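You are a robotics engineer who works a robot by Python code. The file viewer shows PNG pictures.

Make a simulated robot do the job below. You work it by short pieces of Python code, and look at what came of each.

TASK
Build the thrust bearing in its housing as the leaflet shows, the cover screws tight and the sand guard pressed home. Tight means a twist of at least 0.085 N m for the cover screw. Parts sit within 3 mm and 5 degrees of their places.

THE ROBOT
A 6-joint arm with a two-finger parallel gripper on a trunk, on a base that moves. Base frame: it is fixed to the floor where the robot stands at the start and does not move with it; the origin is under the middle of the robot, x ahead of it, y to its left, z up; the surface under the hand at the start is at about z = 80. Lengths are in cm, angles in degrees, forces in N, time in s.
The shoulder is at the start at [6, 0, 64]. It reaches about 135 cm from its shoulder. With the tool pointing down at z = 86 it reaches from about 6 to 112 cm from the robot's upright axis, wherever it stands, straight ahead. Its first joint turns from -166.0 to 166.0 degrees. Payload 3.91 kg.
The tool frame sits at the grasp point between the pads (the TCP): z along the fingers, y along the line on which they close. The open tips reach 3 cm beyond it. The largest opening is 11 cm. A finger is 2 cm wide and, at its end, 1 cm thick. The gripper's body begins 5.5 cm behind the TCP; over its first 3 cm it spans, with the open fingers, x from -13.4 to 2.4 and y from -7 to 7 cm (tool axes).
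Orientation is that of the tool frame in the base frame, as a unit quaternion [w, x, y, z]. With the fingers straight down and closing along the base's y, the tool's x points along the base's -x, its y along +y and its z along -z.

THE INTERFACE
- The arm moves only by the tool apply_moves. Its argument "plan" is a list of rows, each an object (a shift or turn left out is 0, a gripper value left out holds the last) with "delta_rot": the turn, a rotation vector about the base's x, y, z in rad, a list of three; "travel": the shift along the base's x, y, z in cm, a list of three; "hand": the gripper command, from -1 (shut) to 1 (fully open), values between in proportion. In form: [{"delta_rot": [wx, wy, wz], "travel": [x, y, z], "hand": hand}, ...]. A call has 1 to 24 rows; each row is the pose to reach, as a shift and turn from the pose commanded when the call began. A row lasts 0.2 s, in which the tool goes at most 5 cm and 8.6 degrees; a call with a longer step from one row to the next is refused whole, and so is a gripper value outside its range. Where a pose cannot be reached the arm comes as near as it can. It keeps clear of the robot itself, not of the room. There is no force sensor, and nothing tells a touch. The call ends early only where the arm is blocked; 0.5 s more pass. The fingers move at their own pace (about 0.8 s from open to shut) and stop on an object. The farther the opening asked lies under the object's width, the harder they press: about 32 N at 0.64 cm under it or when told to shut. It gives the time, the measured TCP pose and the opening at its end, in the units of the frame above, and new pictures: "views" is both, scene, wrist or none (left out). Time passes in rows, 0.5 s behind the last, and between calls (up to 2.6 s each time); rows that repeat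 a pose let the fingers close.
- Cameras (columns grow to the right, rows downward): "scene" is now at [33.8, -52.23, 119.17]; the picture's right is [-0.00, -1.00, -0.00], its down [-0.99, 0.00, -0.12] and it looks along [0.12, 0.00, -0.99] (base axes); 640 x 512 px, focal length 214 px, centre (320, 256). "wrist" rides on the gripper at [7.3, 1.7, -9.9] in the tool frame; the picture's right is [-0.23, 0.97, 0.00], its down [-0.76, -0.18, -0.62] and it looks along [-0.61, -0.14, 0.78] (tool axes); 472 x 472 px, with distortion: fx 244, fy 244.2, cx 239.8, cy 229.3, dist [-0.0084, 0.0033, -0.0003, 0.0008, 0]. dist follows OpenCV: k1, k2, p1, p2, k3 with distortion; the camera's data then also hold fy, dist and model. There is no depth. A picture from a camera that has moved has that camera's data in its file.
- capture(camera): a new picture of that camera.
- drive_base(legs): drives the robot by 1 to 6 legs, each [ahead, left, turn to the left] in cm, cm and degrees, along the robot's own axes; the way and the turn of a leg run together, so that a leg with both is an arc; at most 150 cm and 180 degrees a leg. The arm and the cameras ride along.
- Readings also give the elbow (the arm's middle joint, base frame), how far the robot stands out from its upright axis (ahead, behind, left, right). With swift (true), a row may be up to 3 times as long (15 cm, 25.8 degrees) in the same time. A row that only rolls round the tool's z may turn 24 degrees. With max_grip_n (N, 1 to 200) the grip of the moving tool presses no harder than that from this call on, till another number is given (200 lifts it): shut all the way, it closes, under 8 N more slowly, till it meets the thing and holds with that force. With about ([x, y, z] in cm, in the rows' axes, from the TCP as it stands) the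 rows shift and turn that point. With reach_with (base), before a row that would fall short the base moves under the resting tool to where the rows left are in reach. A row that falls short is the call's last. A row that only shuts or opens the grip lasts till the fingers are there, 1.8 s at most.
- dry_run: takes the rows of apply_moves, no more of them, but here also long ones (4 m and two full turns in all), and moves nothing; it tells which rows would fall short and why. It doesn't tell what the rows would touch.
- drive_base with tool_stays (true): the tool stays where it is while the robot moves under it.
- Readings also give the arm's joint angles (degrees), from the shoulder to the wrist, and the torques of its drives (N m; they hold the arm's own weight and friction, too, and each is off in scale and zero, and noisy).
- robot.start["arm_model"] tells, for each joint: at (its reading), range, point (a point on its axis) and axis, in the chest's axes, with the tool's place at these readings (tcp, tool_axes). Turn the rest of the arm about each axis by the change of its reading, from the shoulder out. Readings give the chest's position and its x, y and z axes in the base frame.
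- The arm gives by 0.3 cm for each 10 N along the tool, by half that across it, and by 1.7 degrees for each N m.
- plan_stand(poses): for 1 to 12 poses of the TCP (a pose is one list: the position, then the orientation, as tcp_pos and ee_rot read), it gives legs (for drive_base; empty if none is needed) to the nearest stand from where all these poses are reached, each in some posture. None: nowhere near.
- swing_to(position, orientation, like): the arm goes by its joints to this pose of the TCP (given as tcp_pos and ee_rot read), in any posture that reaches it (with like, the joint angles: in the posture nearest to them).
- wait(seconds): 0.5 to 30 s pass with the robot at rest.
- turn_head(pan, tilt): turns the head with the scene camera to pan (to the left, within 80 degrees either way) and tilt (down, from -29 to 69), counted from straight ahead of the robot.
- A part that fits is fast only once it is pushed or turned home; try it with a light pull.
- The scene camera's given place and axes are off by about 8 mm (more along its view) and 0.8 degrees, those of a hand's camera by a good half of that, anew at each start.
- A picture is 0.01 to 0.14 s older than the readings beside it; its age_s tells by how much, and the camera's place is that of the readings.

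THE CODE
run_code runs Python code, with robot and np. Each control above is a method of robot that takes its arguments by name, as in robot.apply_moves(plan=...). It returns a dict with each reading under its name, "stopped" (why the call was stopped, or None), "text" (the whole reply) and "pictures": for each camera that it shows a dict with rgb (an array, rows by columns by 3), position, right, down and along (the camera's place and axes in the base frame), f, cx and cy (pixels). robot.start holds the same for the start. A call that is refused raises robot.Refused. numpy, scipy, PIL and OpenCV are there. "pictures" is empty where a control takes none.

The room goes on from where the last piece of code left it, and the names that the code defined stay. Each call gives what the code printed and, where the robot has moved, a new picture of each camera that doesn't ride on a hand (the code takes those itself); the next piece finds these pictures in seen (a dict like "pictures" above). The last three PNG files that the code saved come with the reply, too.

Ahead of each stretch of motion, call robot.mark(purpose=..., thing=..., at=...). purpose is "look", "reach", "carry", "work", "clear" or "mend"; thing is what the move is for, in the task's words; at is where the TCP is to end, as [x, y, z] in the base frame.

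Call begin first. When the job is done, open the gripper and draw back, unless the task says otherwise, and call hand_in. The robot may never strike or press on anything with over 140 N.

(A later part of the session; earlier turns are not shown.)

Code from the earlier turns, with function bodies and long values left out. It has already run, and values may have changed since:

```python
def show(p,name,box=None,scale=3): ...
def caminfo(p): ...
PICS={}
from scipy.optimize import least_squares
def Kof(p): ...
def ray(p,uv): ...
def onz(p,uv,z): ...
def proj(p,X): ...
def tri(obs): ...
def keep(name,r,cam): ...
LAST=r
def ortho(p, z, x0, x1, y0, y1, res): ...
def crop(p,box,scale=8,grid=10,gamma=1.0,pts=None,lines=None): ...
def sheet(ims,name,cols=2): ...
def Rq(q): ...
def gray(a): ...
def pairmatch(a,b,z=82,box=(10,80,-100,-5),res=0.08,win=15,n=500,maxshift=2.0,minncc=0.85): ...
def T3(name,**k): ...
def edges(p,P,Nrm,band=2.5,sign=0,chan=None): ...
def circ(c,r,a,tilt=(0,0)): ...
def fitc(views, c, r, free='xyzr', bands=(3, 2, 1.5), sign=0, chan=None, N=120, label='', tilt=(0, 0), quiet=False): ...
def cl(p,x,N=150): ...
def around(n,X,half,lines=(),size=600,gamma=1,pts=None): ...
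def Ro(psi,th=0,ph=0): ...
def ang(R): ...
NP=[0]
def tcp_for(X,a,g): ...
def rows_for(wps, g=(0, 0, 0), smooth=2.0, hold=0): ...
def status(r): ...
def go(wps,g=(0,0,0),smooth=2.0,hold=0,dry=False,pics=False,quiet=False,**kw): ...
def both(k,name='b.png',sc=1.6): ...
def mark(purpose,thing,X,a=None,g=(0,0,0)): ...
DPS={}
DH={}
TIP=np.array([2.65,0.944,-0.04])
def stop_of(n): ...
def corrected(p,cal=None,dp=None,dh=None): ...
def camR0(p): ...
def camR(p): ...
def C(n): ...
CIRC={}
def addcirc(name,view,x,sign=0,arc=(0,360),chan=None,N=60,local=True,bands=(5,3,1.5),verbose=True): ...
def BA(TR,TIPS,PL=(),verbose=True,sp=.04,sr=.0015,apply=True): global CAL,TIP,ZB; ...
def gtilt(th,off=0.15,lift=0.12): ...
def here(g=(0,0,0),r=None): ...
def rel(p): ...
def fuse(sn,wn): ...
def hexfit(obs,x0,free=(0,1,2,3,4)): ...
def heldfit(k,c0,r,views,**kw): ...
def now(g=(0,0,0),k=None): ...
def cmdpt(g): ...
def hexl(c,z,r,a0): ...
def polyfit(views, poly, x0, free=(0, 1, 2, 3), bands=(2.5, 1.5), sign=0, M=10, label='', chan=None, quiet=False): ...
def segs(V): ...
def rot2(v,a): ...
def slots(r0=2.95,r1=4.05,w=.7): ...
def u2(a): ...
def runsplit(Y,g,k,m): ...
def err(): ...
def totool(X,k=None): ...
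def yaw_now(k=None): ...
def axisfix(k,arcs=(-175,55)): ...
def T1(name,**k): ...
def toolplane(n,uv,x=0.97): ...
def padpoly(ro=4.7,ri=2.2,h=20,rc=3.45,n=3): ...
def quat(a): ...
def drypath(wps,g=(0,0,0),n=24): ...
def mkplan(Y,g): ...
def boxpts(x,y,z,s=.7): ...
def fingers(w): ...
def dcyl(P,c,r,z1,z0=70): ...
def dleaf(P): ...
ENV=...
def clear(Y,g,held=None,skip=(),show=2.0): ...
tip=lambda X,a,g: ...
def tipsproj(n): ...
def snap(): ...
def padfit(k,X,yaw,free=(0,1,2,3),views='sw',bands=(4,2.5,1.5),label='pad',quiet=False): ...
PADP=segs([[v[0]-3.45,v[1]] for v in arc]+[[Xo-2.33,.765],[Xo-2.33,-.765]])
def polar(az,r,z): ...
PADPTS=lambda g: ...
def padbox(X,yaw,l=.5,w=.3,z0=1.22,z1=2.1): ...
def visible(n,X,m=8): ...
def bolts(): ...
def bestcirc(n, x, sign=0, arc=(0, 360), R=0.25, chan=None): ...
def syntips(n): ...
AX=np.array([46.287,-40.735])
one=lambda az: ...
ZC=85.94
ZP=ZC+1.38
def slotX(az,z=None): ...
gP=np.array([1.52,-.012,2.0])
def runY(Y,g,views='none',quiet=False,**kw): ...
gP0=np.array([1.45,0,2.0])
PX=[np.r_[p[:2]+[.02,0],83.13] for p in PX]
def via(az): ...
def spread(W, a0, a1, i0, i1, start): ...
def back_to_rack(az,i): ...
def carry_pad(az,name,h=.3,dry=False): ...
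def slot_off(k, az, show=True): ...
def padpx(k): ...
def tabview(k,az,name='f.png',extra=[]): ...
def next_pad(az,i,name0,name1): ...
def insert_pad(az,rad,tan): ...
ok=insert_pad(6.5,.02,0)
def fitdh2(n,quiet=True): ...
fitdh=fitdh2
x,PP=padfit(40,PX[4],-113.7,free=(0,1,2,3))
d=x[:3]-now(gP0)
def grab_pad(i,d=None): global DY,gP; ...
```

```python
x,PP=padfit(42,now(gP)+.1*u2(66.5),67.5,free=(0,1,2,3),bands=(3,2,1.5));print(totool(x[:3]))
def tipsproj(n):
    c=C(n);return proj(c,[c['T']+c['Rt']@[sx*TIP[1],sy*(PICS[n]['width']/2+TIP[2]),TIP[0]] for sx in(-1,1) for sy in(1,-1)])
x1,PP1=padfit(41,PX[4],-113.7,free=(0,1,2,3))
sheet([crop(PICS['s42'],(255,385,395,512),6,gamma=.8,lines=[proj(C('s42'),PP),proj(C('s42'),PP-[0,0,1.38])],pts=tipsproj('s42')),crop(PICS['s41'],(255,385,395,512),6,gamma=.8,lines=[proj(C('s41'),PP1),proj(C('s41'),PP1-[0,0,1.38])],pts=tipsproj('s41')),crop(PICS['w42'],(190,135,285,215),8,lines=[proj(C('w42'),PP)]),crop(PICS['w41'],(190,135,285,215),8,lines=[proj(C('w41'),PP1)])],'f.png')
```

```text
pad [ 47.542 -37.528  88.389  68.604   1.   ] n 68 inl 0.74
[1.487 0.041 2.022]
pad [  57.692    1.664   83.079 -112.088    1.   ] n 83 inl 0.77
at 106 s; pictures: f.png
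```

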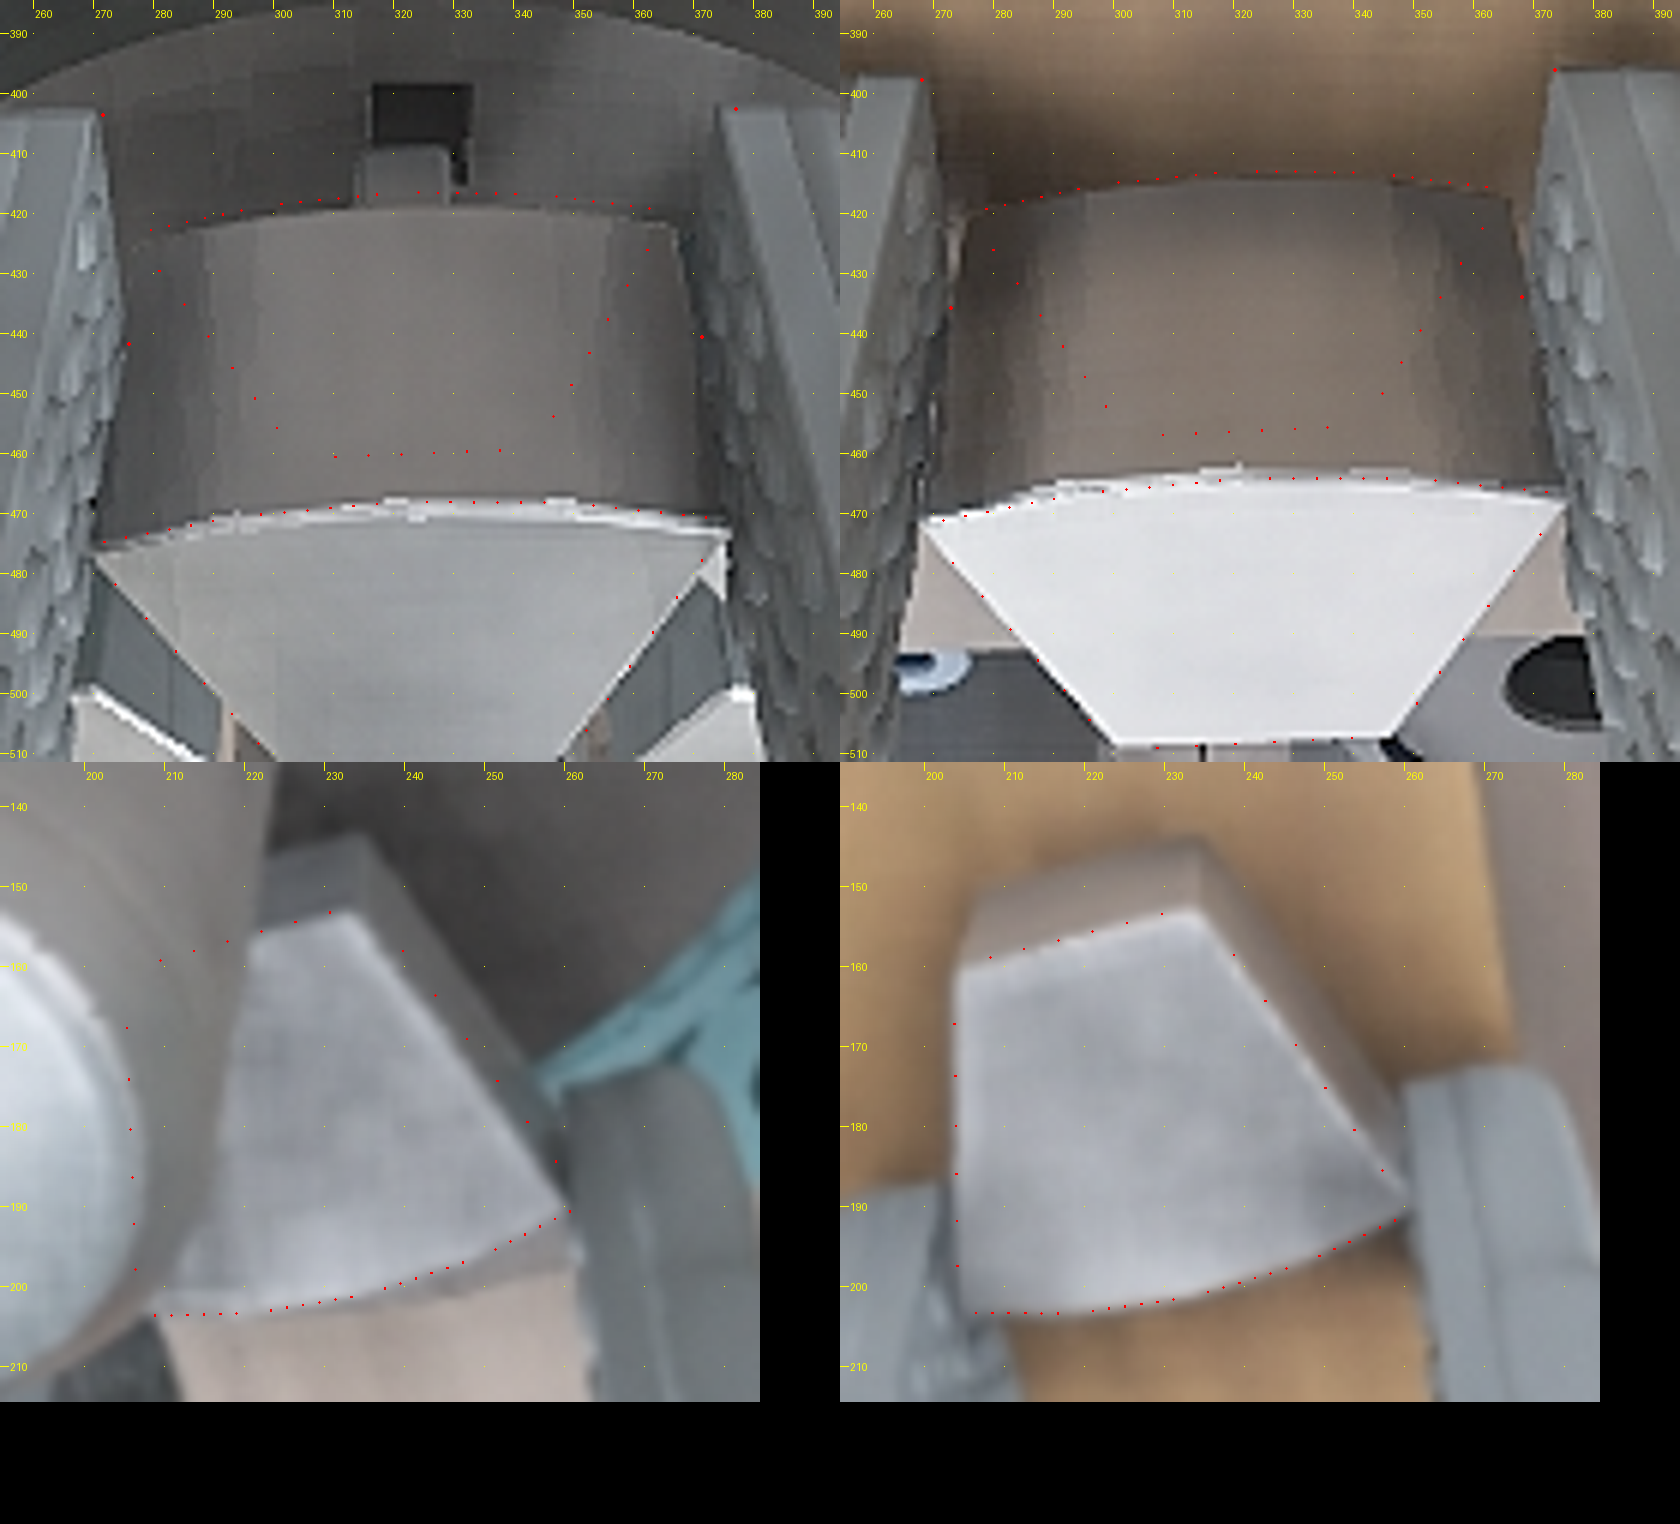

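```python
def padpx(k):
    x,PP=polyfit(['w%d'%k],[PADP[j] for j in(1,2,3,4)],[*now(gP,k),yaw_now(k)[0]+DY,1],free=(0,1),sign=0,M=8,bands=(2.5,1.5),quiet=True);return totool(x[:3],k)
ok=insert_pad(66.5,.05,-.1);print(ok)
```

```text
t 107.3 tcp [48.31, -36.09, 89.75] ang [65.35  0.    0.  ] w 3.11 | err [-0.12  0.24  0.01] [ 0.    0.   -0.18] stop None
   j [40.6, -2.4, 0.0, 111.2, 0.0, 71.1, -106.0] tq [1.99, -26.32, -0.01, -16.52, 0.26, 0.04, -0.2]
s43 head [-0.014  0.407] 0.029 score 48
shift in hand [-0.002  0.001  0.   ] tab depth 0.35593424268350304
t 108.4 tcp [48.36, -36.17, 89.38] ang [65.35  0.06 -0.1 ] w 3.11 | err [-0.07  0.16  0.08] [-0.1  -0.06 -0.18] stop None
   j [40.6, -2.3, 0.0, 111.5, 0.1, 70.5, -106.0] tq [2.31, -26.16, 0.29, -16.78, 0.16, -0.21, -0.34]
s44 head [-0.01   0.406] 0.027 score 48
shift in hand [-0.001  0.004  0.   ] top 87.41113030056908 87.32
True
at 108 s; pictures: scene
```

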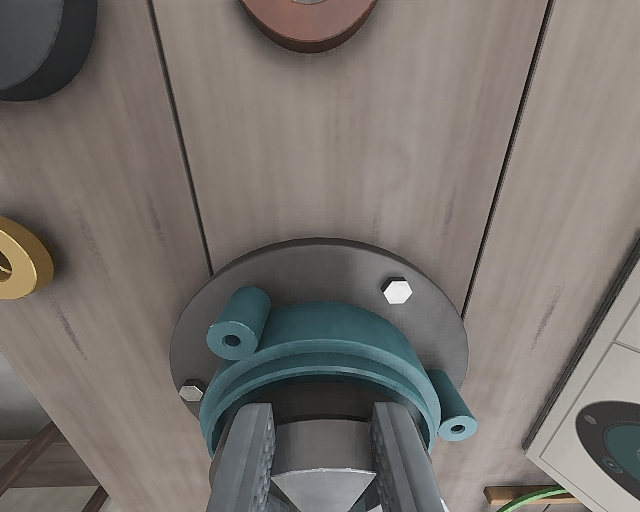

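```python
EB=np.array([-.18,.16,0.12]);PX[5]=PX[5]+[-.03,0,-.03]
ok=next_pad(66.5,5,'pad 5','pad 6')
x,PP=padfit(NP[0]+2,PX[5],-113.7,free=(0,1,3),views='w');d=x[:3]-now(gP0);print(d)
if np.linalg.norm(d)<.35:
    k=grab_pad(5,d*.8 if np.linalg.norm(d)>.12 else None)
    if abs(LAST['width']-3.08)<.12:
        k=carry_pad(126.5,'pad 6');FREE=[126.5]
        try: o=slot_off(k,126.5)
        except Exception as ex: print(ex);tabview(k,126.5)
```

```text
33 rows; near: {('palm', 'shaft'): (1.87, 33), ('fing', 'bench'): (1.98, 32), ('fing', 'stack'): (0.2, 1)}
t 116.9 tcp [51.5, 3.01, 84.93] ang [-113.67   -0.13   -0.22] w 4.3 | err [-0.3   0.35 -0.05] [-0.03  0.25  0.03] stop None
   j [-3.6, -10.7, 0.0, 124.5, 0.0, 66.4, 117.3] tq [2.61, -14.17, 0.03, -16.34, 0.07, -0.09, -0.34]
s45 head [ 0.405 -0.131] 0.0 score 62
pad [  52.174    4.151   83.11  -112.921    1.   ] n 78 inl 0.68
in tool [1.397 0.118 1.869]
pad [  52.153    4.156   83.1   -113.175    1.   ] n 42 inl 0.95
[ 0.066 -0.09   0.121]
t 117.9 tcp [51.68, 2.7, 85.16] ang [-113.67   -0.29   -0.19] w 3.09 | err [-0.17  0.12  0.08] [-0.19  0.29  0.03] stop None
   j [-3.5, -10.7, 0.0, 124.3, -0.1, 66.5, 117.2] tq [1.74, -15.28, -0.1, -16.99, -0.04, -1.0, -0.3]
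s46 head [ 0.405 -0.089] -0.005 score 57
pad [  52.223    4.153   83.132 -113.011    1.   ] n 82 inl 0.74
in hand [ 1.531 -0.015  1.966] 0.6601310072611
35 rows; near: {('palm', 'shaft'): (1.93, 34), ('fing', 'stack'): (1.31, 34), ('held', 'shaft'): (0.95, 34), ('held', 'bench'): (1.07, 35), ('held', 'housing'): (1.94, 34), ('held', 'stack'): (-0.06, 34)}
t 126.7 tcp [43.17, -36.75, 90.33] ang [126.1   -0.    -0.26] w 3.09 | err [-0.21  0.15 -0.08] [ 0.15 -0.21 -0.  ] stop None
   j [44.7, -5.8, 0.0, 114.1, 0.2, 71.5, -170.8] tq [1.61, -22.88, 0.01, -16.47, 0.12, 0.17, -0.21]
s47 head [0.721 0.206] -0.022 score 44
slots w [ 46.327 -40.477  85.94    0.      1.   ] n 23 inl 0.43
slot s [ 46.32  -40.768  85.94    0.      1.   ] n 24 inl 0.79
pad [ 44.22  -37.945  88.383 125.243   1.   ] n 36 inl 0.61
pad in hand [ 1.591 -0.04   1.966] [ 1.531 -0.015  1.966]
radial,tangential  model [-0.101 -0.001] wrist [ 0.1   -0.212] scene [-0.129 -0.034] z gap 0.24290397996374224 yaw [126.082   0.072  -0.171]
at 127 s; pictures: scene, f.png
```

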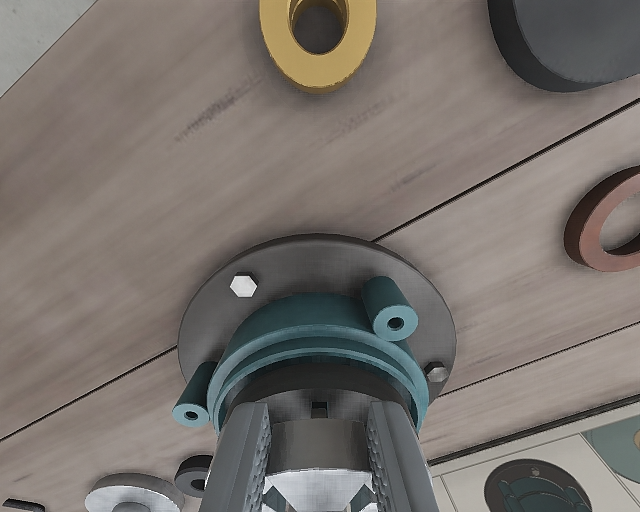

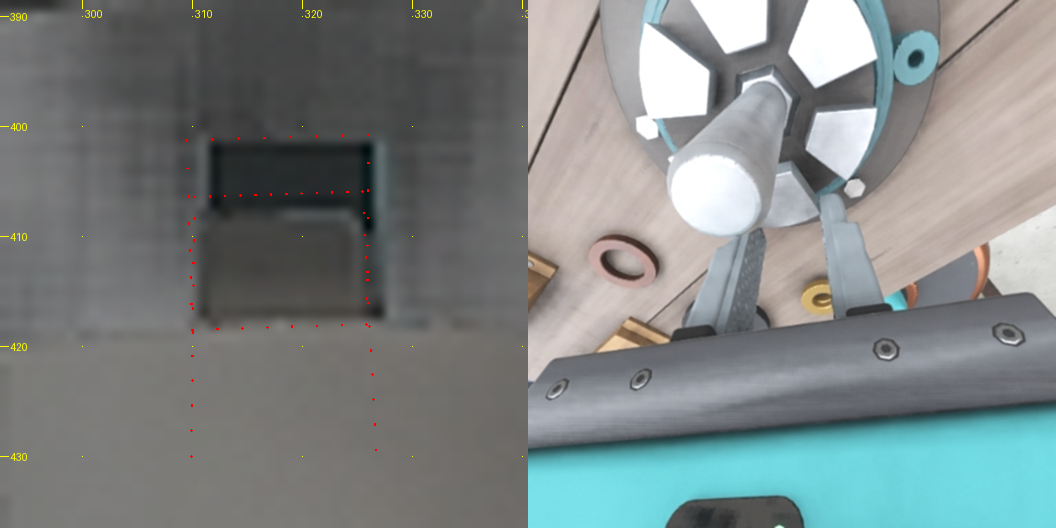

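```python
LUG=[CIRC['lug%d'%i]['x'][:3].copy() for i in range(3)]
xl=fitc(['w47'],LUG[1],1.01,free='xy',sign=-1,chan=(0,.5,.5),label='lug1');dl=xl[:2]-LUG[1][:2];print(dl,dl@u2(126.5)[:2])
ok=insert_pad(126.5,-.1,-.04);print(ok)
```

```text
lug1 c [ 40.497 -45.05   83.909] r 1.010  n 120 inl 0.83 med 0.27
[-0.021 -0.039] -0.01893532142207412
t 127.9 tcp [43.37, -36.73, 89.94] ang [126.1  -0.1  -0.2] w 3.09 | err [-0.1   0.23  0.13] [ 0.2 -0.1 -0. ] stop None
   j [44.8, -5.6, 0.0, 114.2, 0.2, 71.2, -170.9] tq [3.09, -23.16, 0.41, -15.91, 0.25, 0.05, -0.22]
s48 head [0.539 0.247] 0.033 score 43
shift in hand [-0.005 -0.    -0.   ] tab depth 0.16549516413782328
False
at 128 s; pictures: scene, f.png
```

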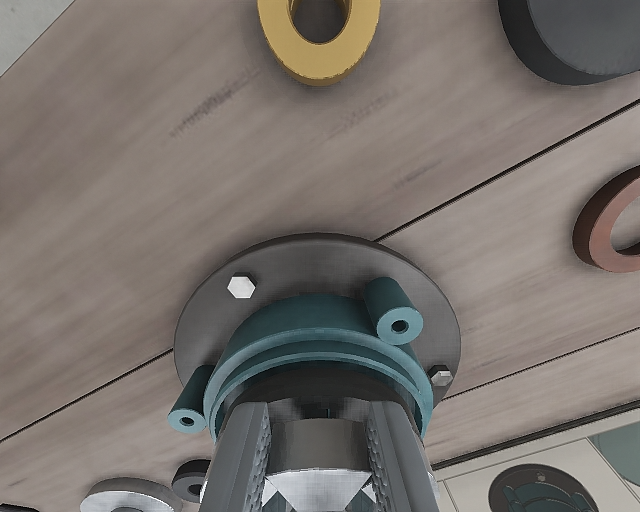

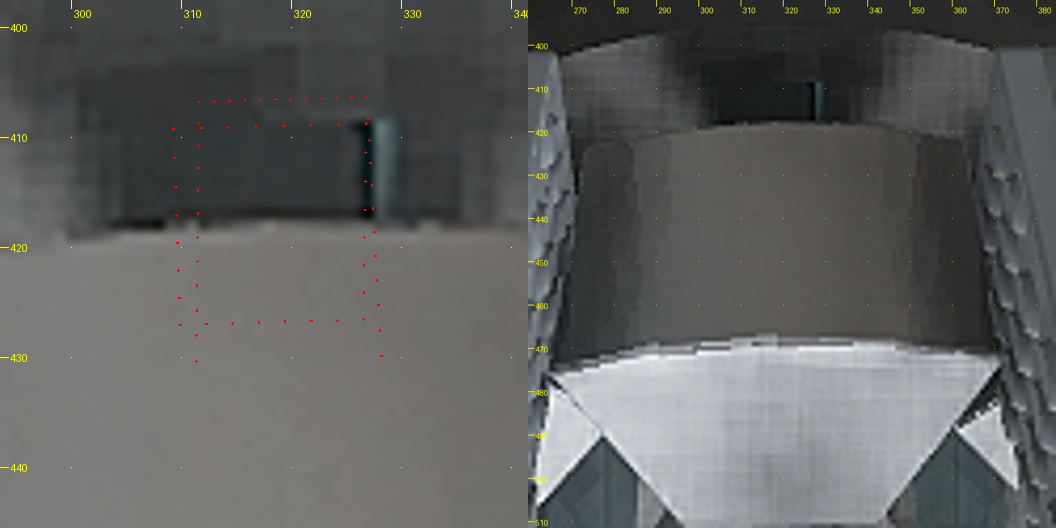

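```python
t0=padpx(47)
go([dict(d=-.06*u2(126.5+90)+[0,0,-.1],n=1),dict(d=[0,0,ZP+.02-now(gP)[2]+.1],v=.35)],gP,smooth=.7);k=snap()
print(padpx(k)-t0,now(gP),slotX(126.5))
def padcheck(k,azs):
    for az in azs:
        x,PP=padfit(k,slotX(az),az,views='w',free=(0,1,2,3),label='pad %d'%az);print('   off',x[:3]-slotX(az),x[3]-az)
padcheck(k,(-173.5,-113.5,-53.5,6.5))
dk=fitc(['s18','s19','s25','s26',('s47',0,360)],[43.15,-17.25,81.1],4.8,bands=(6,4,2.5,1.5),label='dark')
dki=fitc(['s18','s19','s25','s26'],dk[:3],1.13,free='xyzr',bands=(6,4,2.5,1.5),label='dark hole')
sheet([crop(PICS['s25'],(30,0,600,300),1.5,grid=50,gamma=.7,lines=[cl(C('s25'),q) for q in(dk,dki)]),crop(PICS['s%d'%k],(240,380,400,512),3.4)],'f.png')
```

```text
t 129.0 tcp [43.42, -36.87, 89.31] ang [126.1   -0.26  -0.25] w 3.09 | err [-0.1   0.05  0.13] [ 0.36 -0.05 -0.  ] stop None
   j [44.7, -5.3, 0.0, 114.7, 0.2, 70.5, -170.8] tq [1.31, -21.58, -0.04, -17.2, 0.14, -0.82, -0.25]
s49 head [0.611 0.234] 0.007 score 46
[-0.007  0.002 -0.   ] [ 44.32  -38.024  87.285] [ 44.225 -37.992  87.32 ]
pad -173 [  42.832  -41.104   87.284 -172.786    1.   ] n 42 inl 0.83
   off [-0.017  0.052 -0.036] 0.7138118455866618
pad -113 [  44.802  -43.96    87.216 -114.385    1.   ] n 30 inl 0.87
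   off [-0.099 -0.031 -0.104] -0.8849354917223025
pad -53 [ 48.289 -43.686  87.542 -53.064   1.   ] n 12 inl 1.00
   off [-0.04  -0.148  0.222] 0.43602348111809164
pad 6 [ 49.731 -40.485  87.377   6.694   1.   ] n 41 inl 0.83
   off [ 0.026 -0.111  0.057] 0.1942640724972593
dark c [ 43.064 -17.192  81.011] r 4.839  n 279 inl 0.58 med 0.40
dark hole c [ 43.139 -17.219  81.054] r 1.086  n 309 inl 0.58 med 0.37
at 129 s; pictures: scene, f.png
```

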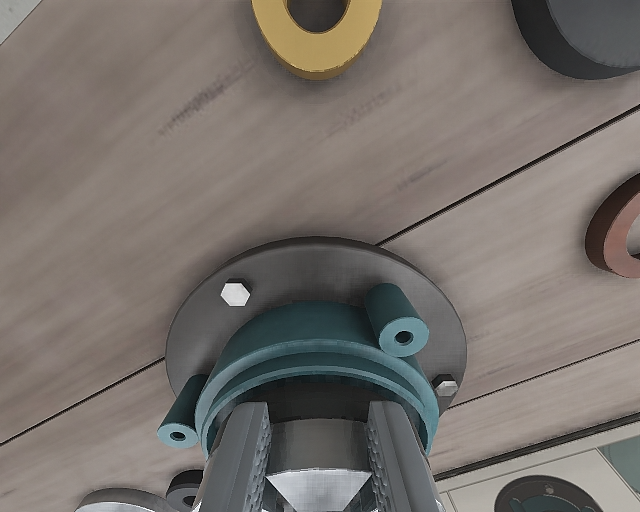

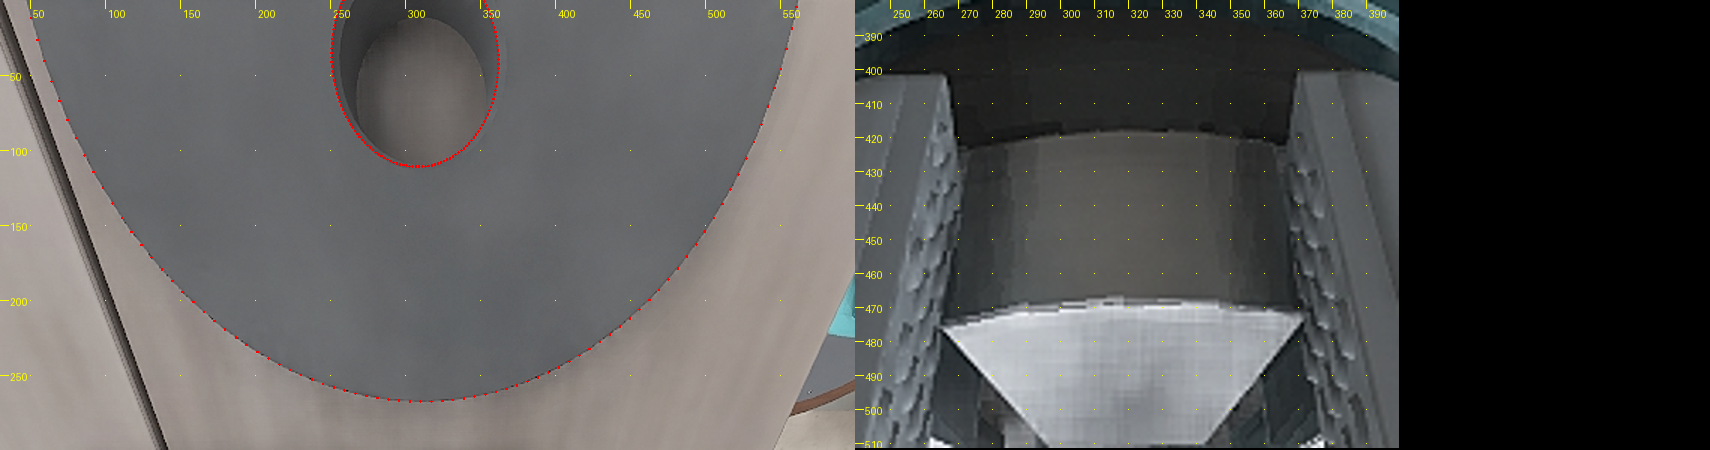

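```python
ZB=79.86;gt=np.array([0,0,3.05]);ENV['stack']=lambda P:dcyl(P,AX,4.75,87.32);ENV['bench']=lambda P:P[:,2]-ZB
DK=np.array([43.1,-17.2,ZB]);st=cmdpt(gt)
W=[dict(w=3.95,n=1.5),dict(n=1),dict(d=[0,0,2.2],v=1.6),dict(p=st+3*u2(126)+[0,0,3.6],w=6,v=3),dict(p=DK+[.15,-.15,6.5],a=(100,0),w=11,v=3.6),dict(p=DK+[.15,-.15,3.2],v=2)]
Y,g=rows_for(W,gt,1.6);clear(Y,g)
mark('clear','pad 6',st+3*u2(126)+[0,0,3.6],None,gt);runY(Y[:6],g,quiet=True);mark('reach','dark disc',DK+[0,0,.25],(100,0),gt);runY(Y[6:],g);k=snap()
x=fitc(['s%d'%k,'w%d'%k],DK+[0,0,1.2],4.8,bands=(8,4,2,1.5),label='dark')
xi=fitc(['s%d'%k,'w%d'%k],x[:3],1.1,free='xyr',bands=(4,2,1.5),label='hole')
sheet([around('s%d'%k,x[:3],6.5,[x,xi],size=700,gamma=.7),around('w%d'%k,x[:3],7,[x,xi],size=700,gamma=.7)],'f.png')
```

```text
14 rows; near: {('palm', 'shaft'): (1.68, 14), ('fing', 'stack'): (-0.82, 14)}
t 133.7 tcp [43.16, -17.22, 86.17] ang [100.14   0.18  -0.15] w 11.0 | err [-0.09  0.13  0.06] [-0.15 -0.18  0.14] stop None
   j [24.9, -16.0, 0.0, 127.5, 0.0, 68.2, -125.0] tq [2.41, -8.1, 0.12, -15.68, 0.15, -0.07, -0.36]
s50 head [0.613 0.543] -0.047 score 44
dark c [ 43.148 -17.177  81.103] r 4.795  n 215 inl 0.62 med 0.27
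hole c [ 43.189 -17.166  81.103] r 1.079  n 233 inl 0.61 med 0.36
at 134 s; pictures: scene, f.png
```

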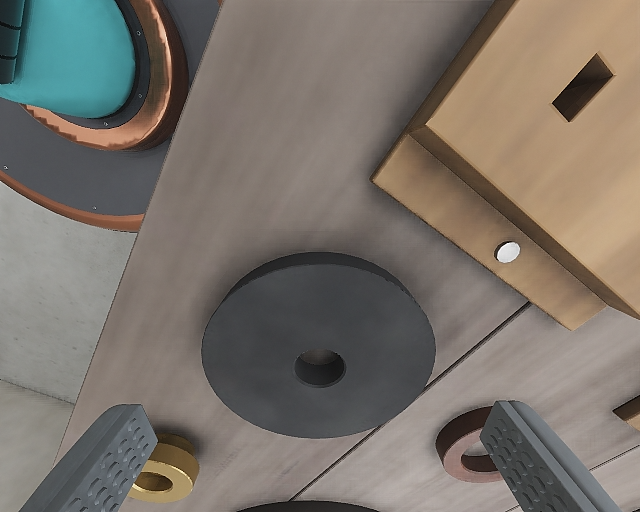

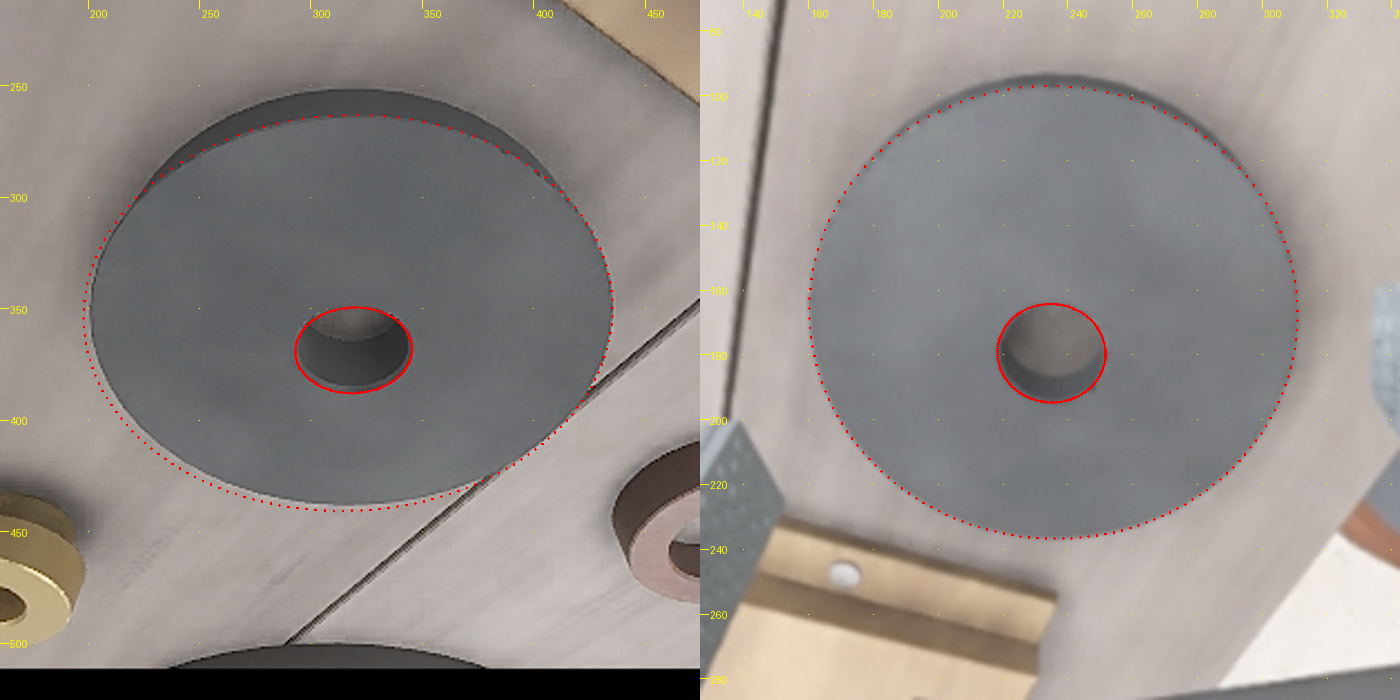

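```python
def grasp_round(X,r,ztop,g,wshut,label,sign=0,chan=None,tol=.3,v=1.6,arc=(0,360)):
    go([dict(p=np.array(X)-err(),v=v)],g,smooth=1.3);k=snap()
    x=fitc([('w%d'%k,)+arc],[*X[:2],ztop],r,free='xy',bands=(6,3,1.5),sign=sign,chan=chan,label=label)
    d=x[:2]-now(g)[:2];print('off',d,'z',now(g)[2]-X[2])
    if np.linalg.norm(d)>tol: both(k);return None
    go([dict(w=wshut,n=3)],g,smooth=.01);k=snap()
    x=fitc([('w%d'%k,)+arc],[*now(g)[:2],ztop],r,free='xy',bands=(4,2.5,1.5),sign=sign,chan=chan,label=label)
    t=totool(x[:3]);print('top centre in tool',t,'width',LAST['width']);return t
t=grasp_round([43.15,-17.18,ZB+.32],4.8,81.07,gt,8.7,'dark')
k=NP[0]+2
sheet([crop(PICS['s%d'%k],(90,330,550,512),2.5,grid=20,pts=tipsproj('s%d'%k),gamma=.7),crop(PICS['s%d'%(k-1)],(90,330,550,512),2.5,grid=20,pts=tipsproj('s%d'%(k-1)),gamma=.7)],'f.png',1)
```

```text
t 134.9 tcp [43.14, -17.26, 83.15] ang [100.14   0.18  -0.15] w 11.0 | err [-0.12  0.07 -0.03] [-0.15 -0.18  0.14] stop None
   j [24.8, -14.9, 0.0, 130.0, 0.0, 64.7, -124.9] tq [1.71, -10.22, 0.31, -15.18, 0.17, -0.12, -0.17]
s51 head [0.604 0.604] -0.041 score 37
dark c [ 43.131 -17.216  81.07 ] r 4.800  n 120 inl 0.72 med 0.33
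off [-0.023  0.015] z -0.07789913915128466
t 136.3 tcp [43.16, -17.15, 83.22] ang [100.14   0.     0.  ] w 9.48 | err [-0.1   0.18  0.04] [0.   0.   0.14] stop None
   j [24.8, -14.9, 0.0, 130.0, -0.1, 64.9, -124.9] tq [1.92, -10.83, 0.58, -16.25, 0.35, -0.03, -0.13]
s52 head [0.609 0.737] -0.023 score 24
dark c [ 43.167 -17.146  81.07 ] r 4.800  n 118 inl 0.52 med 0.48
top centre in tool [-0.006 -0.022  2.078] width 9.48
at 136 s; pictures: scene, f.png
```

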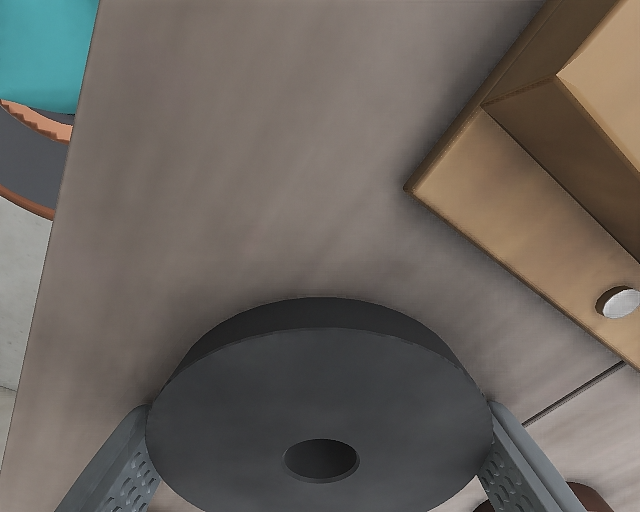

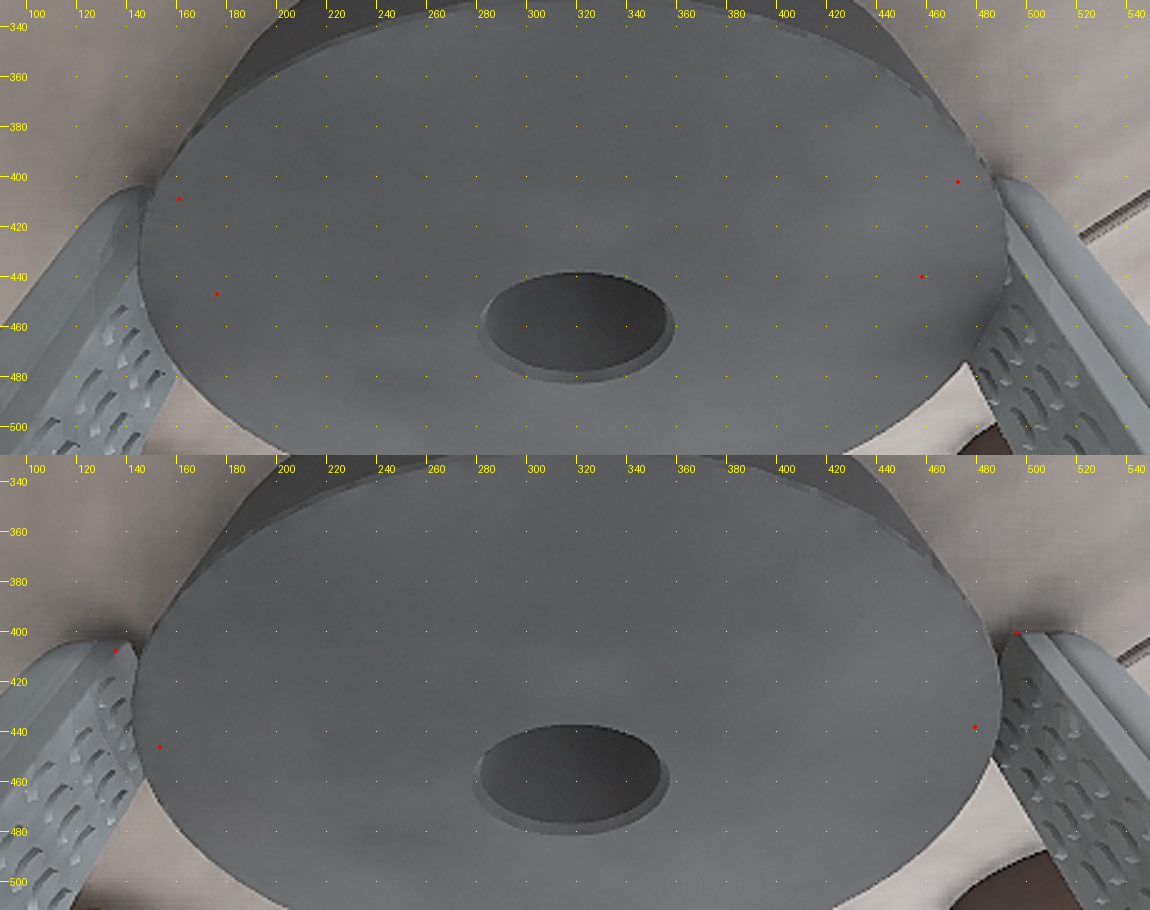

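```python
def discpts(g,r,h):
    a=np.linspace(0,2*np.pi,24,endpoint=False);return np.vstack([np.c_[g[0]+r*np.cos(a),g[1]+r*np.sin(a),np.full(24,g[2]-z)] for z in(0,h)])
gD=np.array([-.006,-.022,3.28]);EH=np.array([-.1,.15,.03])
W=[dict(d=[0,0,3],v=2),dict(p=[44,-26,94.5],a=(88,0)),dict(p=[45.8,-37,97.3],a=(74,0)),dict(p=np.r_[AX,96.9]-EH,a=(70,0),v=2.5),dict(p=np.r_[AX,95.5]-EH,v=1.2)]
Y,g=rows_for(W,gD,2);clear(Y,g,discpts(gD,4.8,1.2))
mark('carry','dark disc',[*AX,87.32],(70,0),gD);runY(Y,g);k=snap()
print(now(gD),yaw_now())
def locate(k,views='w',quiet=False):
    # housing offset in this stop's frame, from lugs and bolts seen by the wrist camera
    out=[]
    for v in views:
        n='%s%d'%(v,k)
        for i in range(3):
            if visible(n,LUG[i],14):
                x=fitc([n],LUG[i],1.01,free='xy',sign=-1,chan=(0,.5,.5),bands=(4,2.5,1.5),quiet=True);P,Nn=circ(x[:3],1.01,np.linspace(0,6.28,40));uv,nn,ok,b=edges(C(n),P,Nn,1.2,-1,(0,.5,.5));q=np.mean(ok&(abs(((proj(C(n),P)-uv)*nn).sum(1))<.6))
                if q>.55: out.append(x[:2]-LUG[i][:2]);quiet or print(n,'lug',i,x[:2]-LUG[i][:2],'%.2f'%q)
    return np.mean(out,0) if out else np.zeros(2)
x=fitc(['w%d'%k],now(gD)+[0,0,1.2],1.08,free='xy',bands=(4,2.5,1.5),label='hole');locate(k,'ws');both(k)
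```

```text
13 rows; near: {('fing', 'bench'): (0.8, 13), ('held', 'shaft'): (1.56, 8), ('held', 'bench'): (0.52, 13)}
t 139.8 tcp [46.19, -40.89, 98.87] ang [70.21  0.03  0.16] w 9.48 | err [-0.17 -0.01  0.12] [0.03 0.16 0.21] stop None
   j [45.5, -2.2, 0.0, 101.4, 0.0, 80.7, -115.7] tq [1.5, -28.95, -0.01, -17.07, 0.15, -0.05, -0.3]
s53 head [0.548 0.456] -0.043 score 27
[ 46.234 -40.851  95.571] [70.199  0.108  0.113]
hole c [ 46.298 -40.867  96.771] r 1.080  n 116 inl 0.59 med 0.36
w53 lug 1 [-0.037  0.004] 0.88
s53 lug 0 [ 0.134 -0.062] 0.97
s53 lug 2 [ 0.166 -0.09 ] 1.00
at 140 s; pictures: scene, b.png
```

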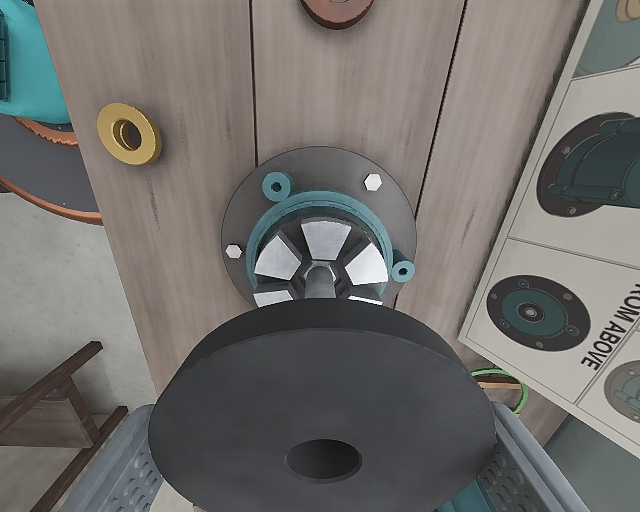

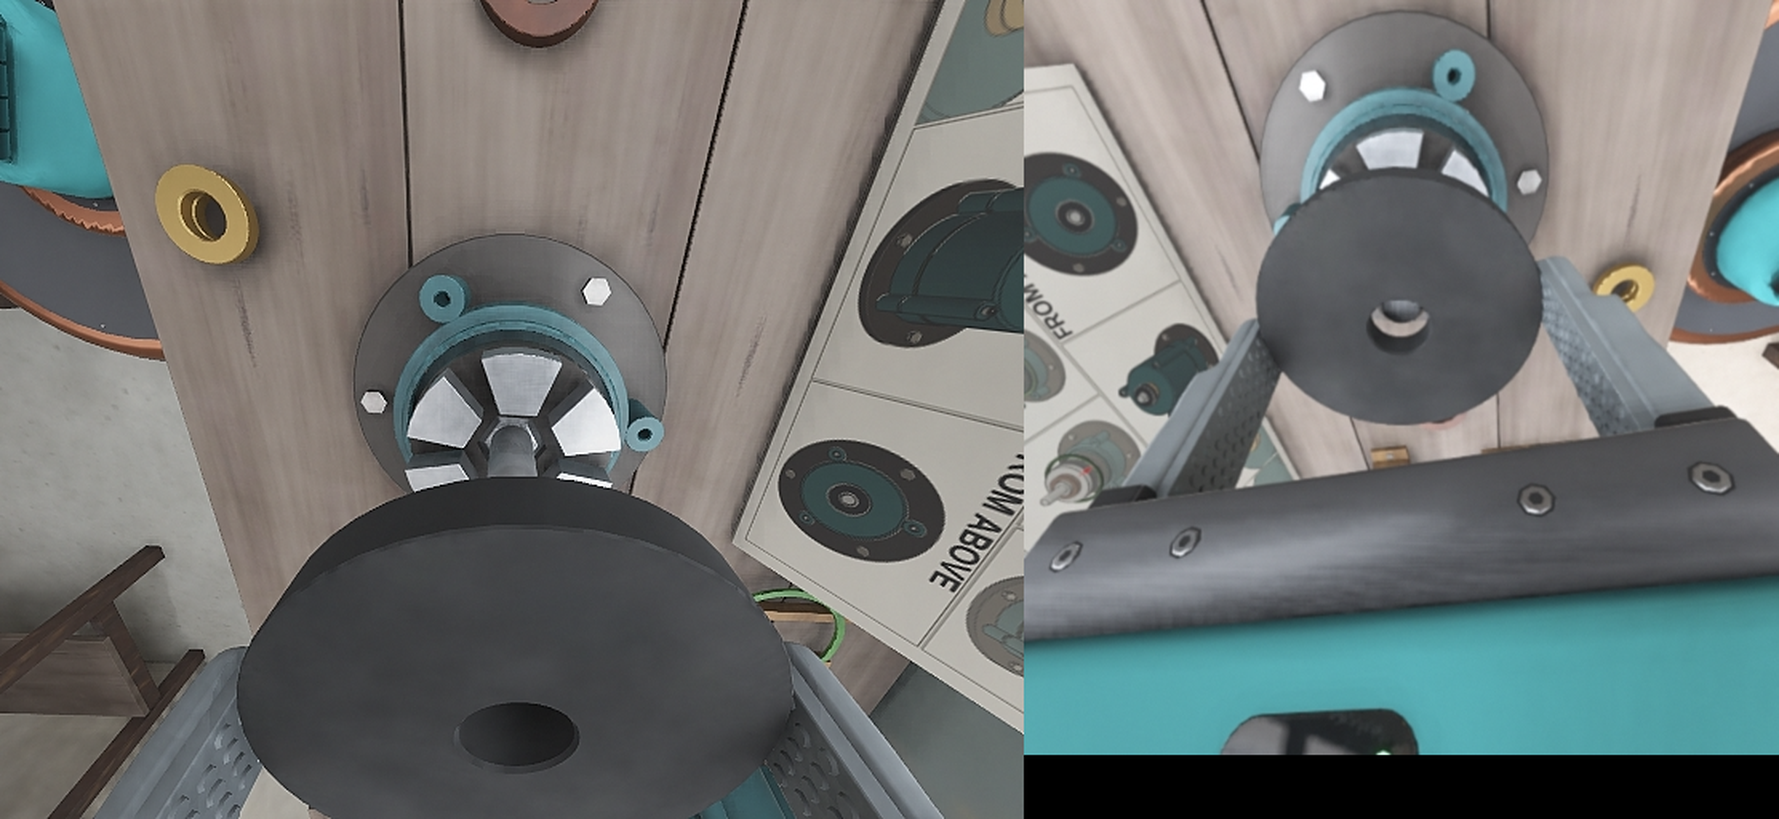

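```python
go([dict(d=[.02,.11,-.25],n=1.2),dict(d=[0,0,-1.6],v=.55)],gD,smooth=.8);k=snap()
print(now(gD),yaw_now())
x=fitc(['w%d'%k],now(gD)+[0,0,1.2],4.8,free='xyzab',bands=(4,2.5,1.5),label='disc');both(k,sc=1.2)
```

```text
t 141.2 tcp [46.19, -40.63, 96.77] ang [70.21  0.23 -0.12] w 9.48 | err [-0.19  0.14 -0.13] [-0.25 -0.04  0.21] stop None
   j [45.3, -2.2, 0.0, 103.4, -0.1, 78.5, -115.5] tq [2.03, -28.29, 0.63, -15.93, 0.39, 1.15, -0.19]
s54 head [0.897 0.151] -0.009 score 25
[ 46.276 -40.709  93.555] [70.212  0.224 -0.051]
disc c [ 46.264 -40.719  94.835] r 4.800 ('tilt', array([-0.521,  0.251])) n 119 inl 0.76 med 0.18
at 141 s; pictures: scene, b.png
```

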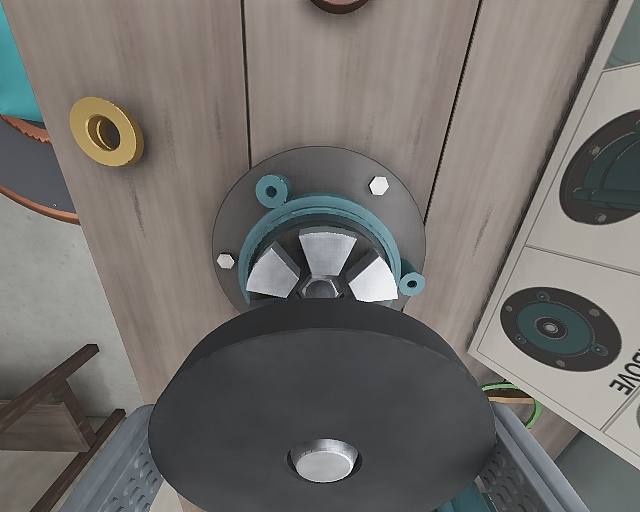

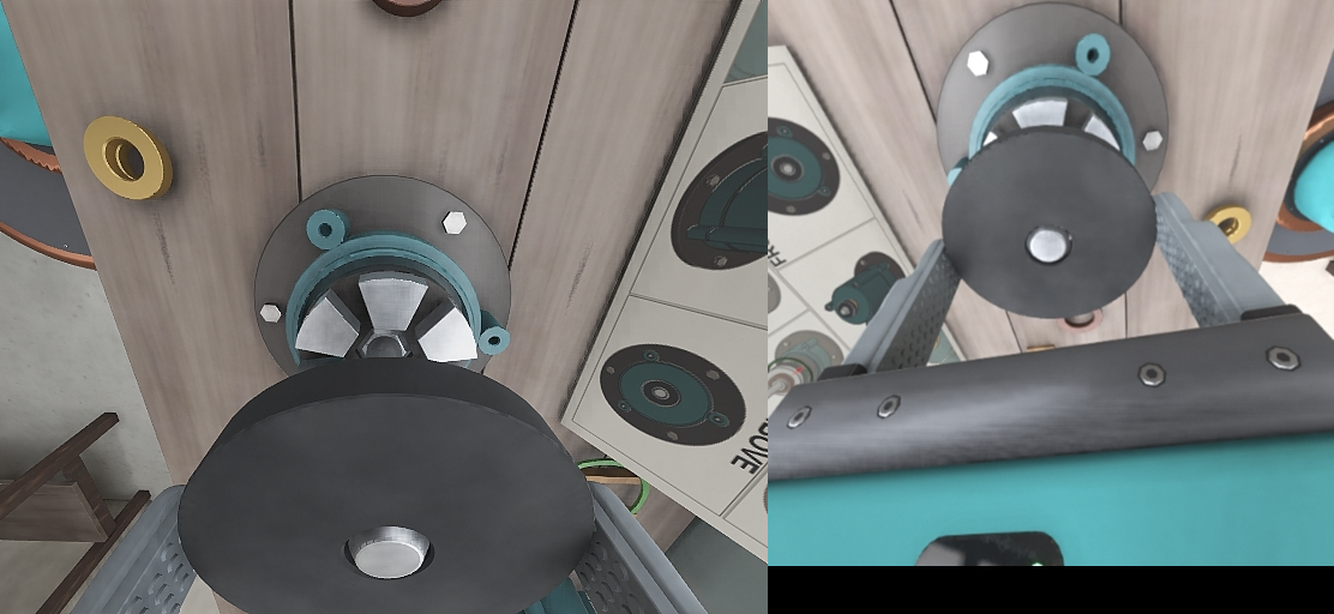

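```python
dz=87.33-now(gD)[2]
go([dict(d=[0,0,dz+.8],v=1.5),dict(d=[0,0,-.8-.1],v=.6)],gD,smooth=1.2);k=snap()
print(now(gD),yaw_now())
x=fitc(['w%d'%k],now(gD)+[0,0,1.2],4.8,free='xyzab',bands=(4,2.5,1.5),label='disc');both(k,sc=1.2)
hb=CIRC['hub']['x'];print(hb)
sheet([around(n,hb[:3],6,size=600) for n in('s0','s2','s37','s47','w32','s4')],'f.png',3)
```

```text
t 143.1 tcp [46.32, -40.58, 90.53] ang [70.46  0.    0.  ] w 9.48 | err [-0.06  0.19 -0.04] [0.   0.   0.46] stop None
   j [45.3, -1.1, 0.0, 108.9, 0.0, 72.1, -115.6] tq [2.17, -30.72, 0.12, -16.26, 0.08, -0.06, -0.23]
s55 head [0.882 0.153] -0.005 score 23
[ 46.346 -40.667  87.288] [70.306  0.063  0.063]
disc c [ 46.332 -40.689  88.588] r 4.800 ('tilt', array([-0.555,  0.43 ])) n 107 inl 0.78 med 0.24
[ 42.495 -67.738  80.942   4.592]
at 143 s; pictures: scene, b.png, f.png
```

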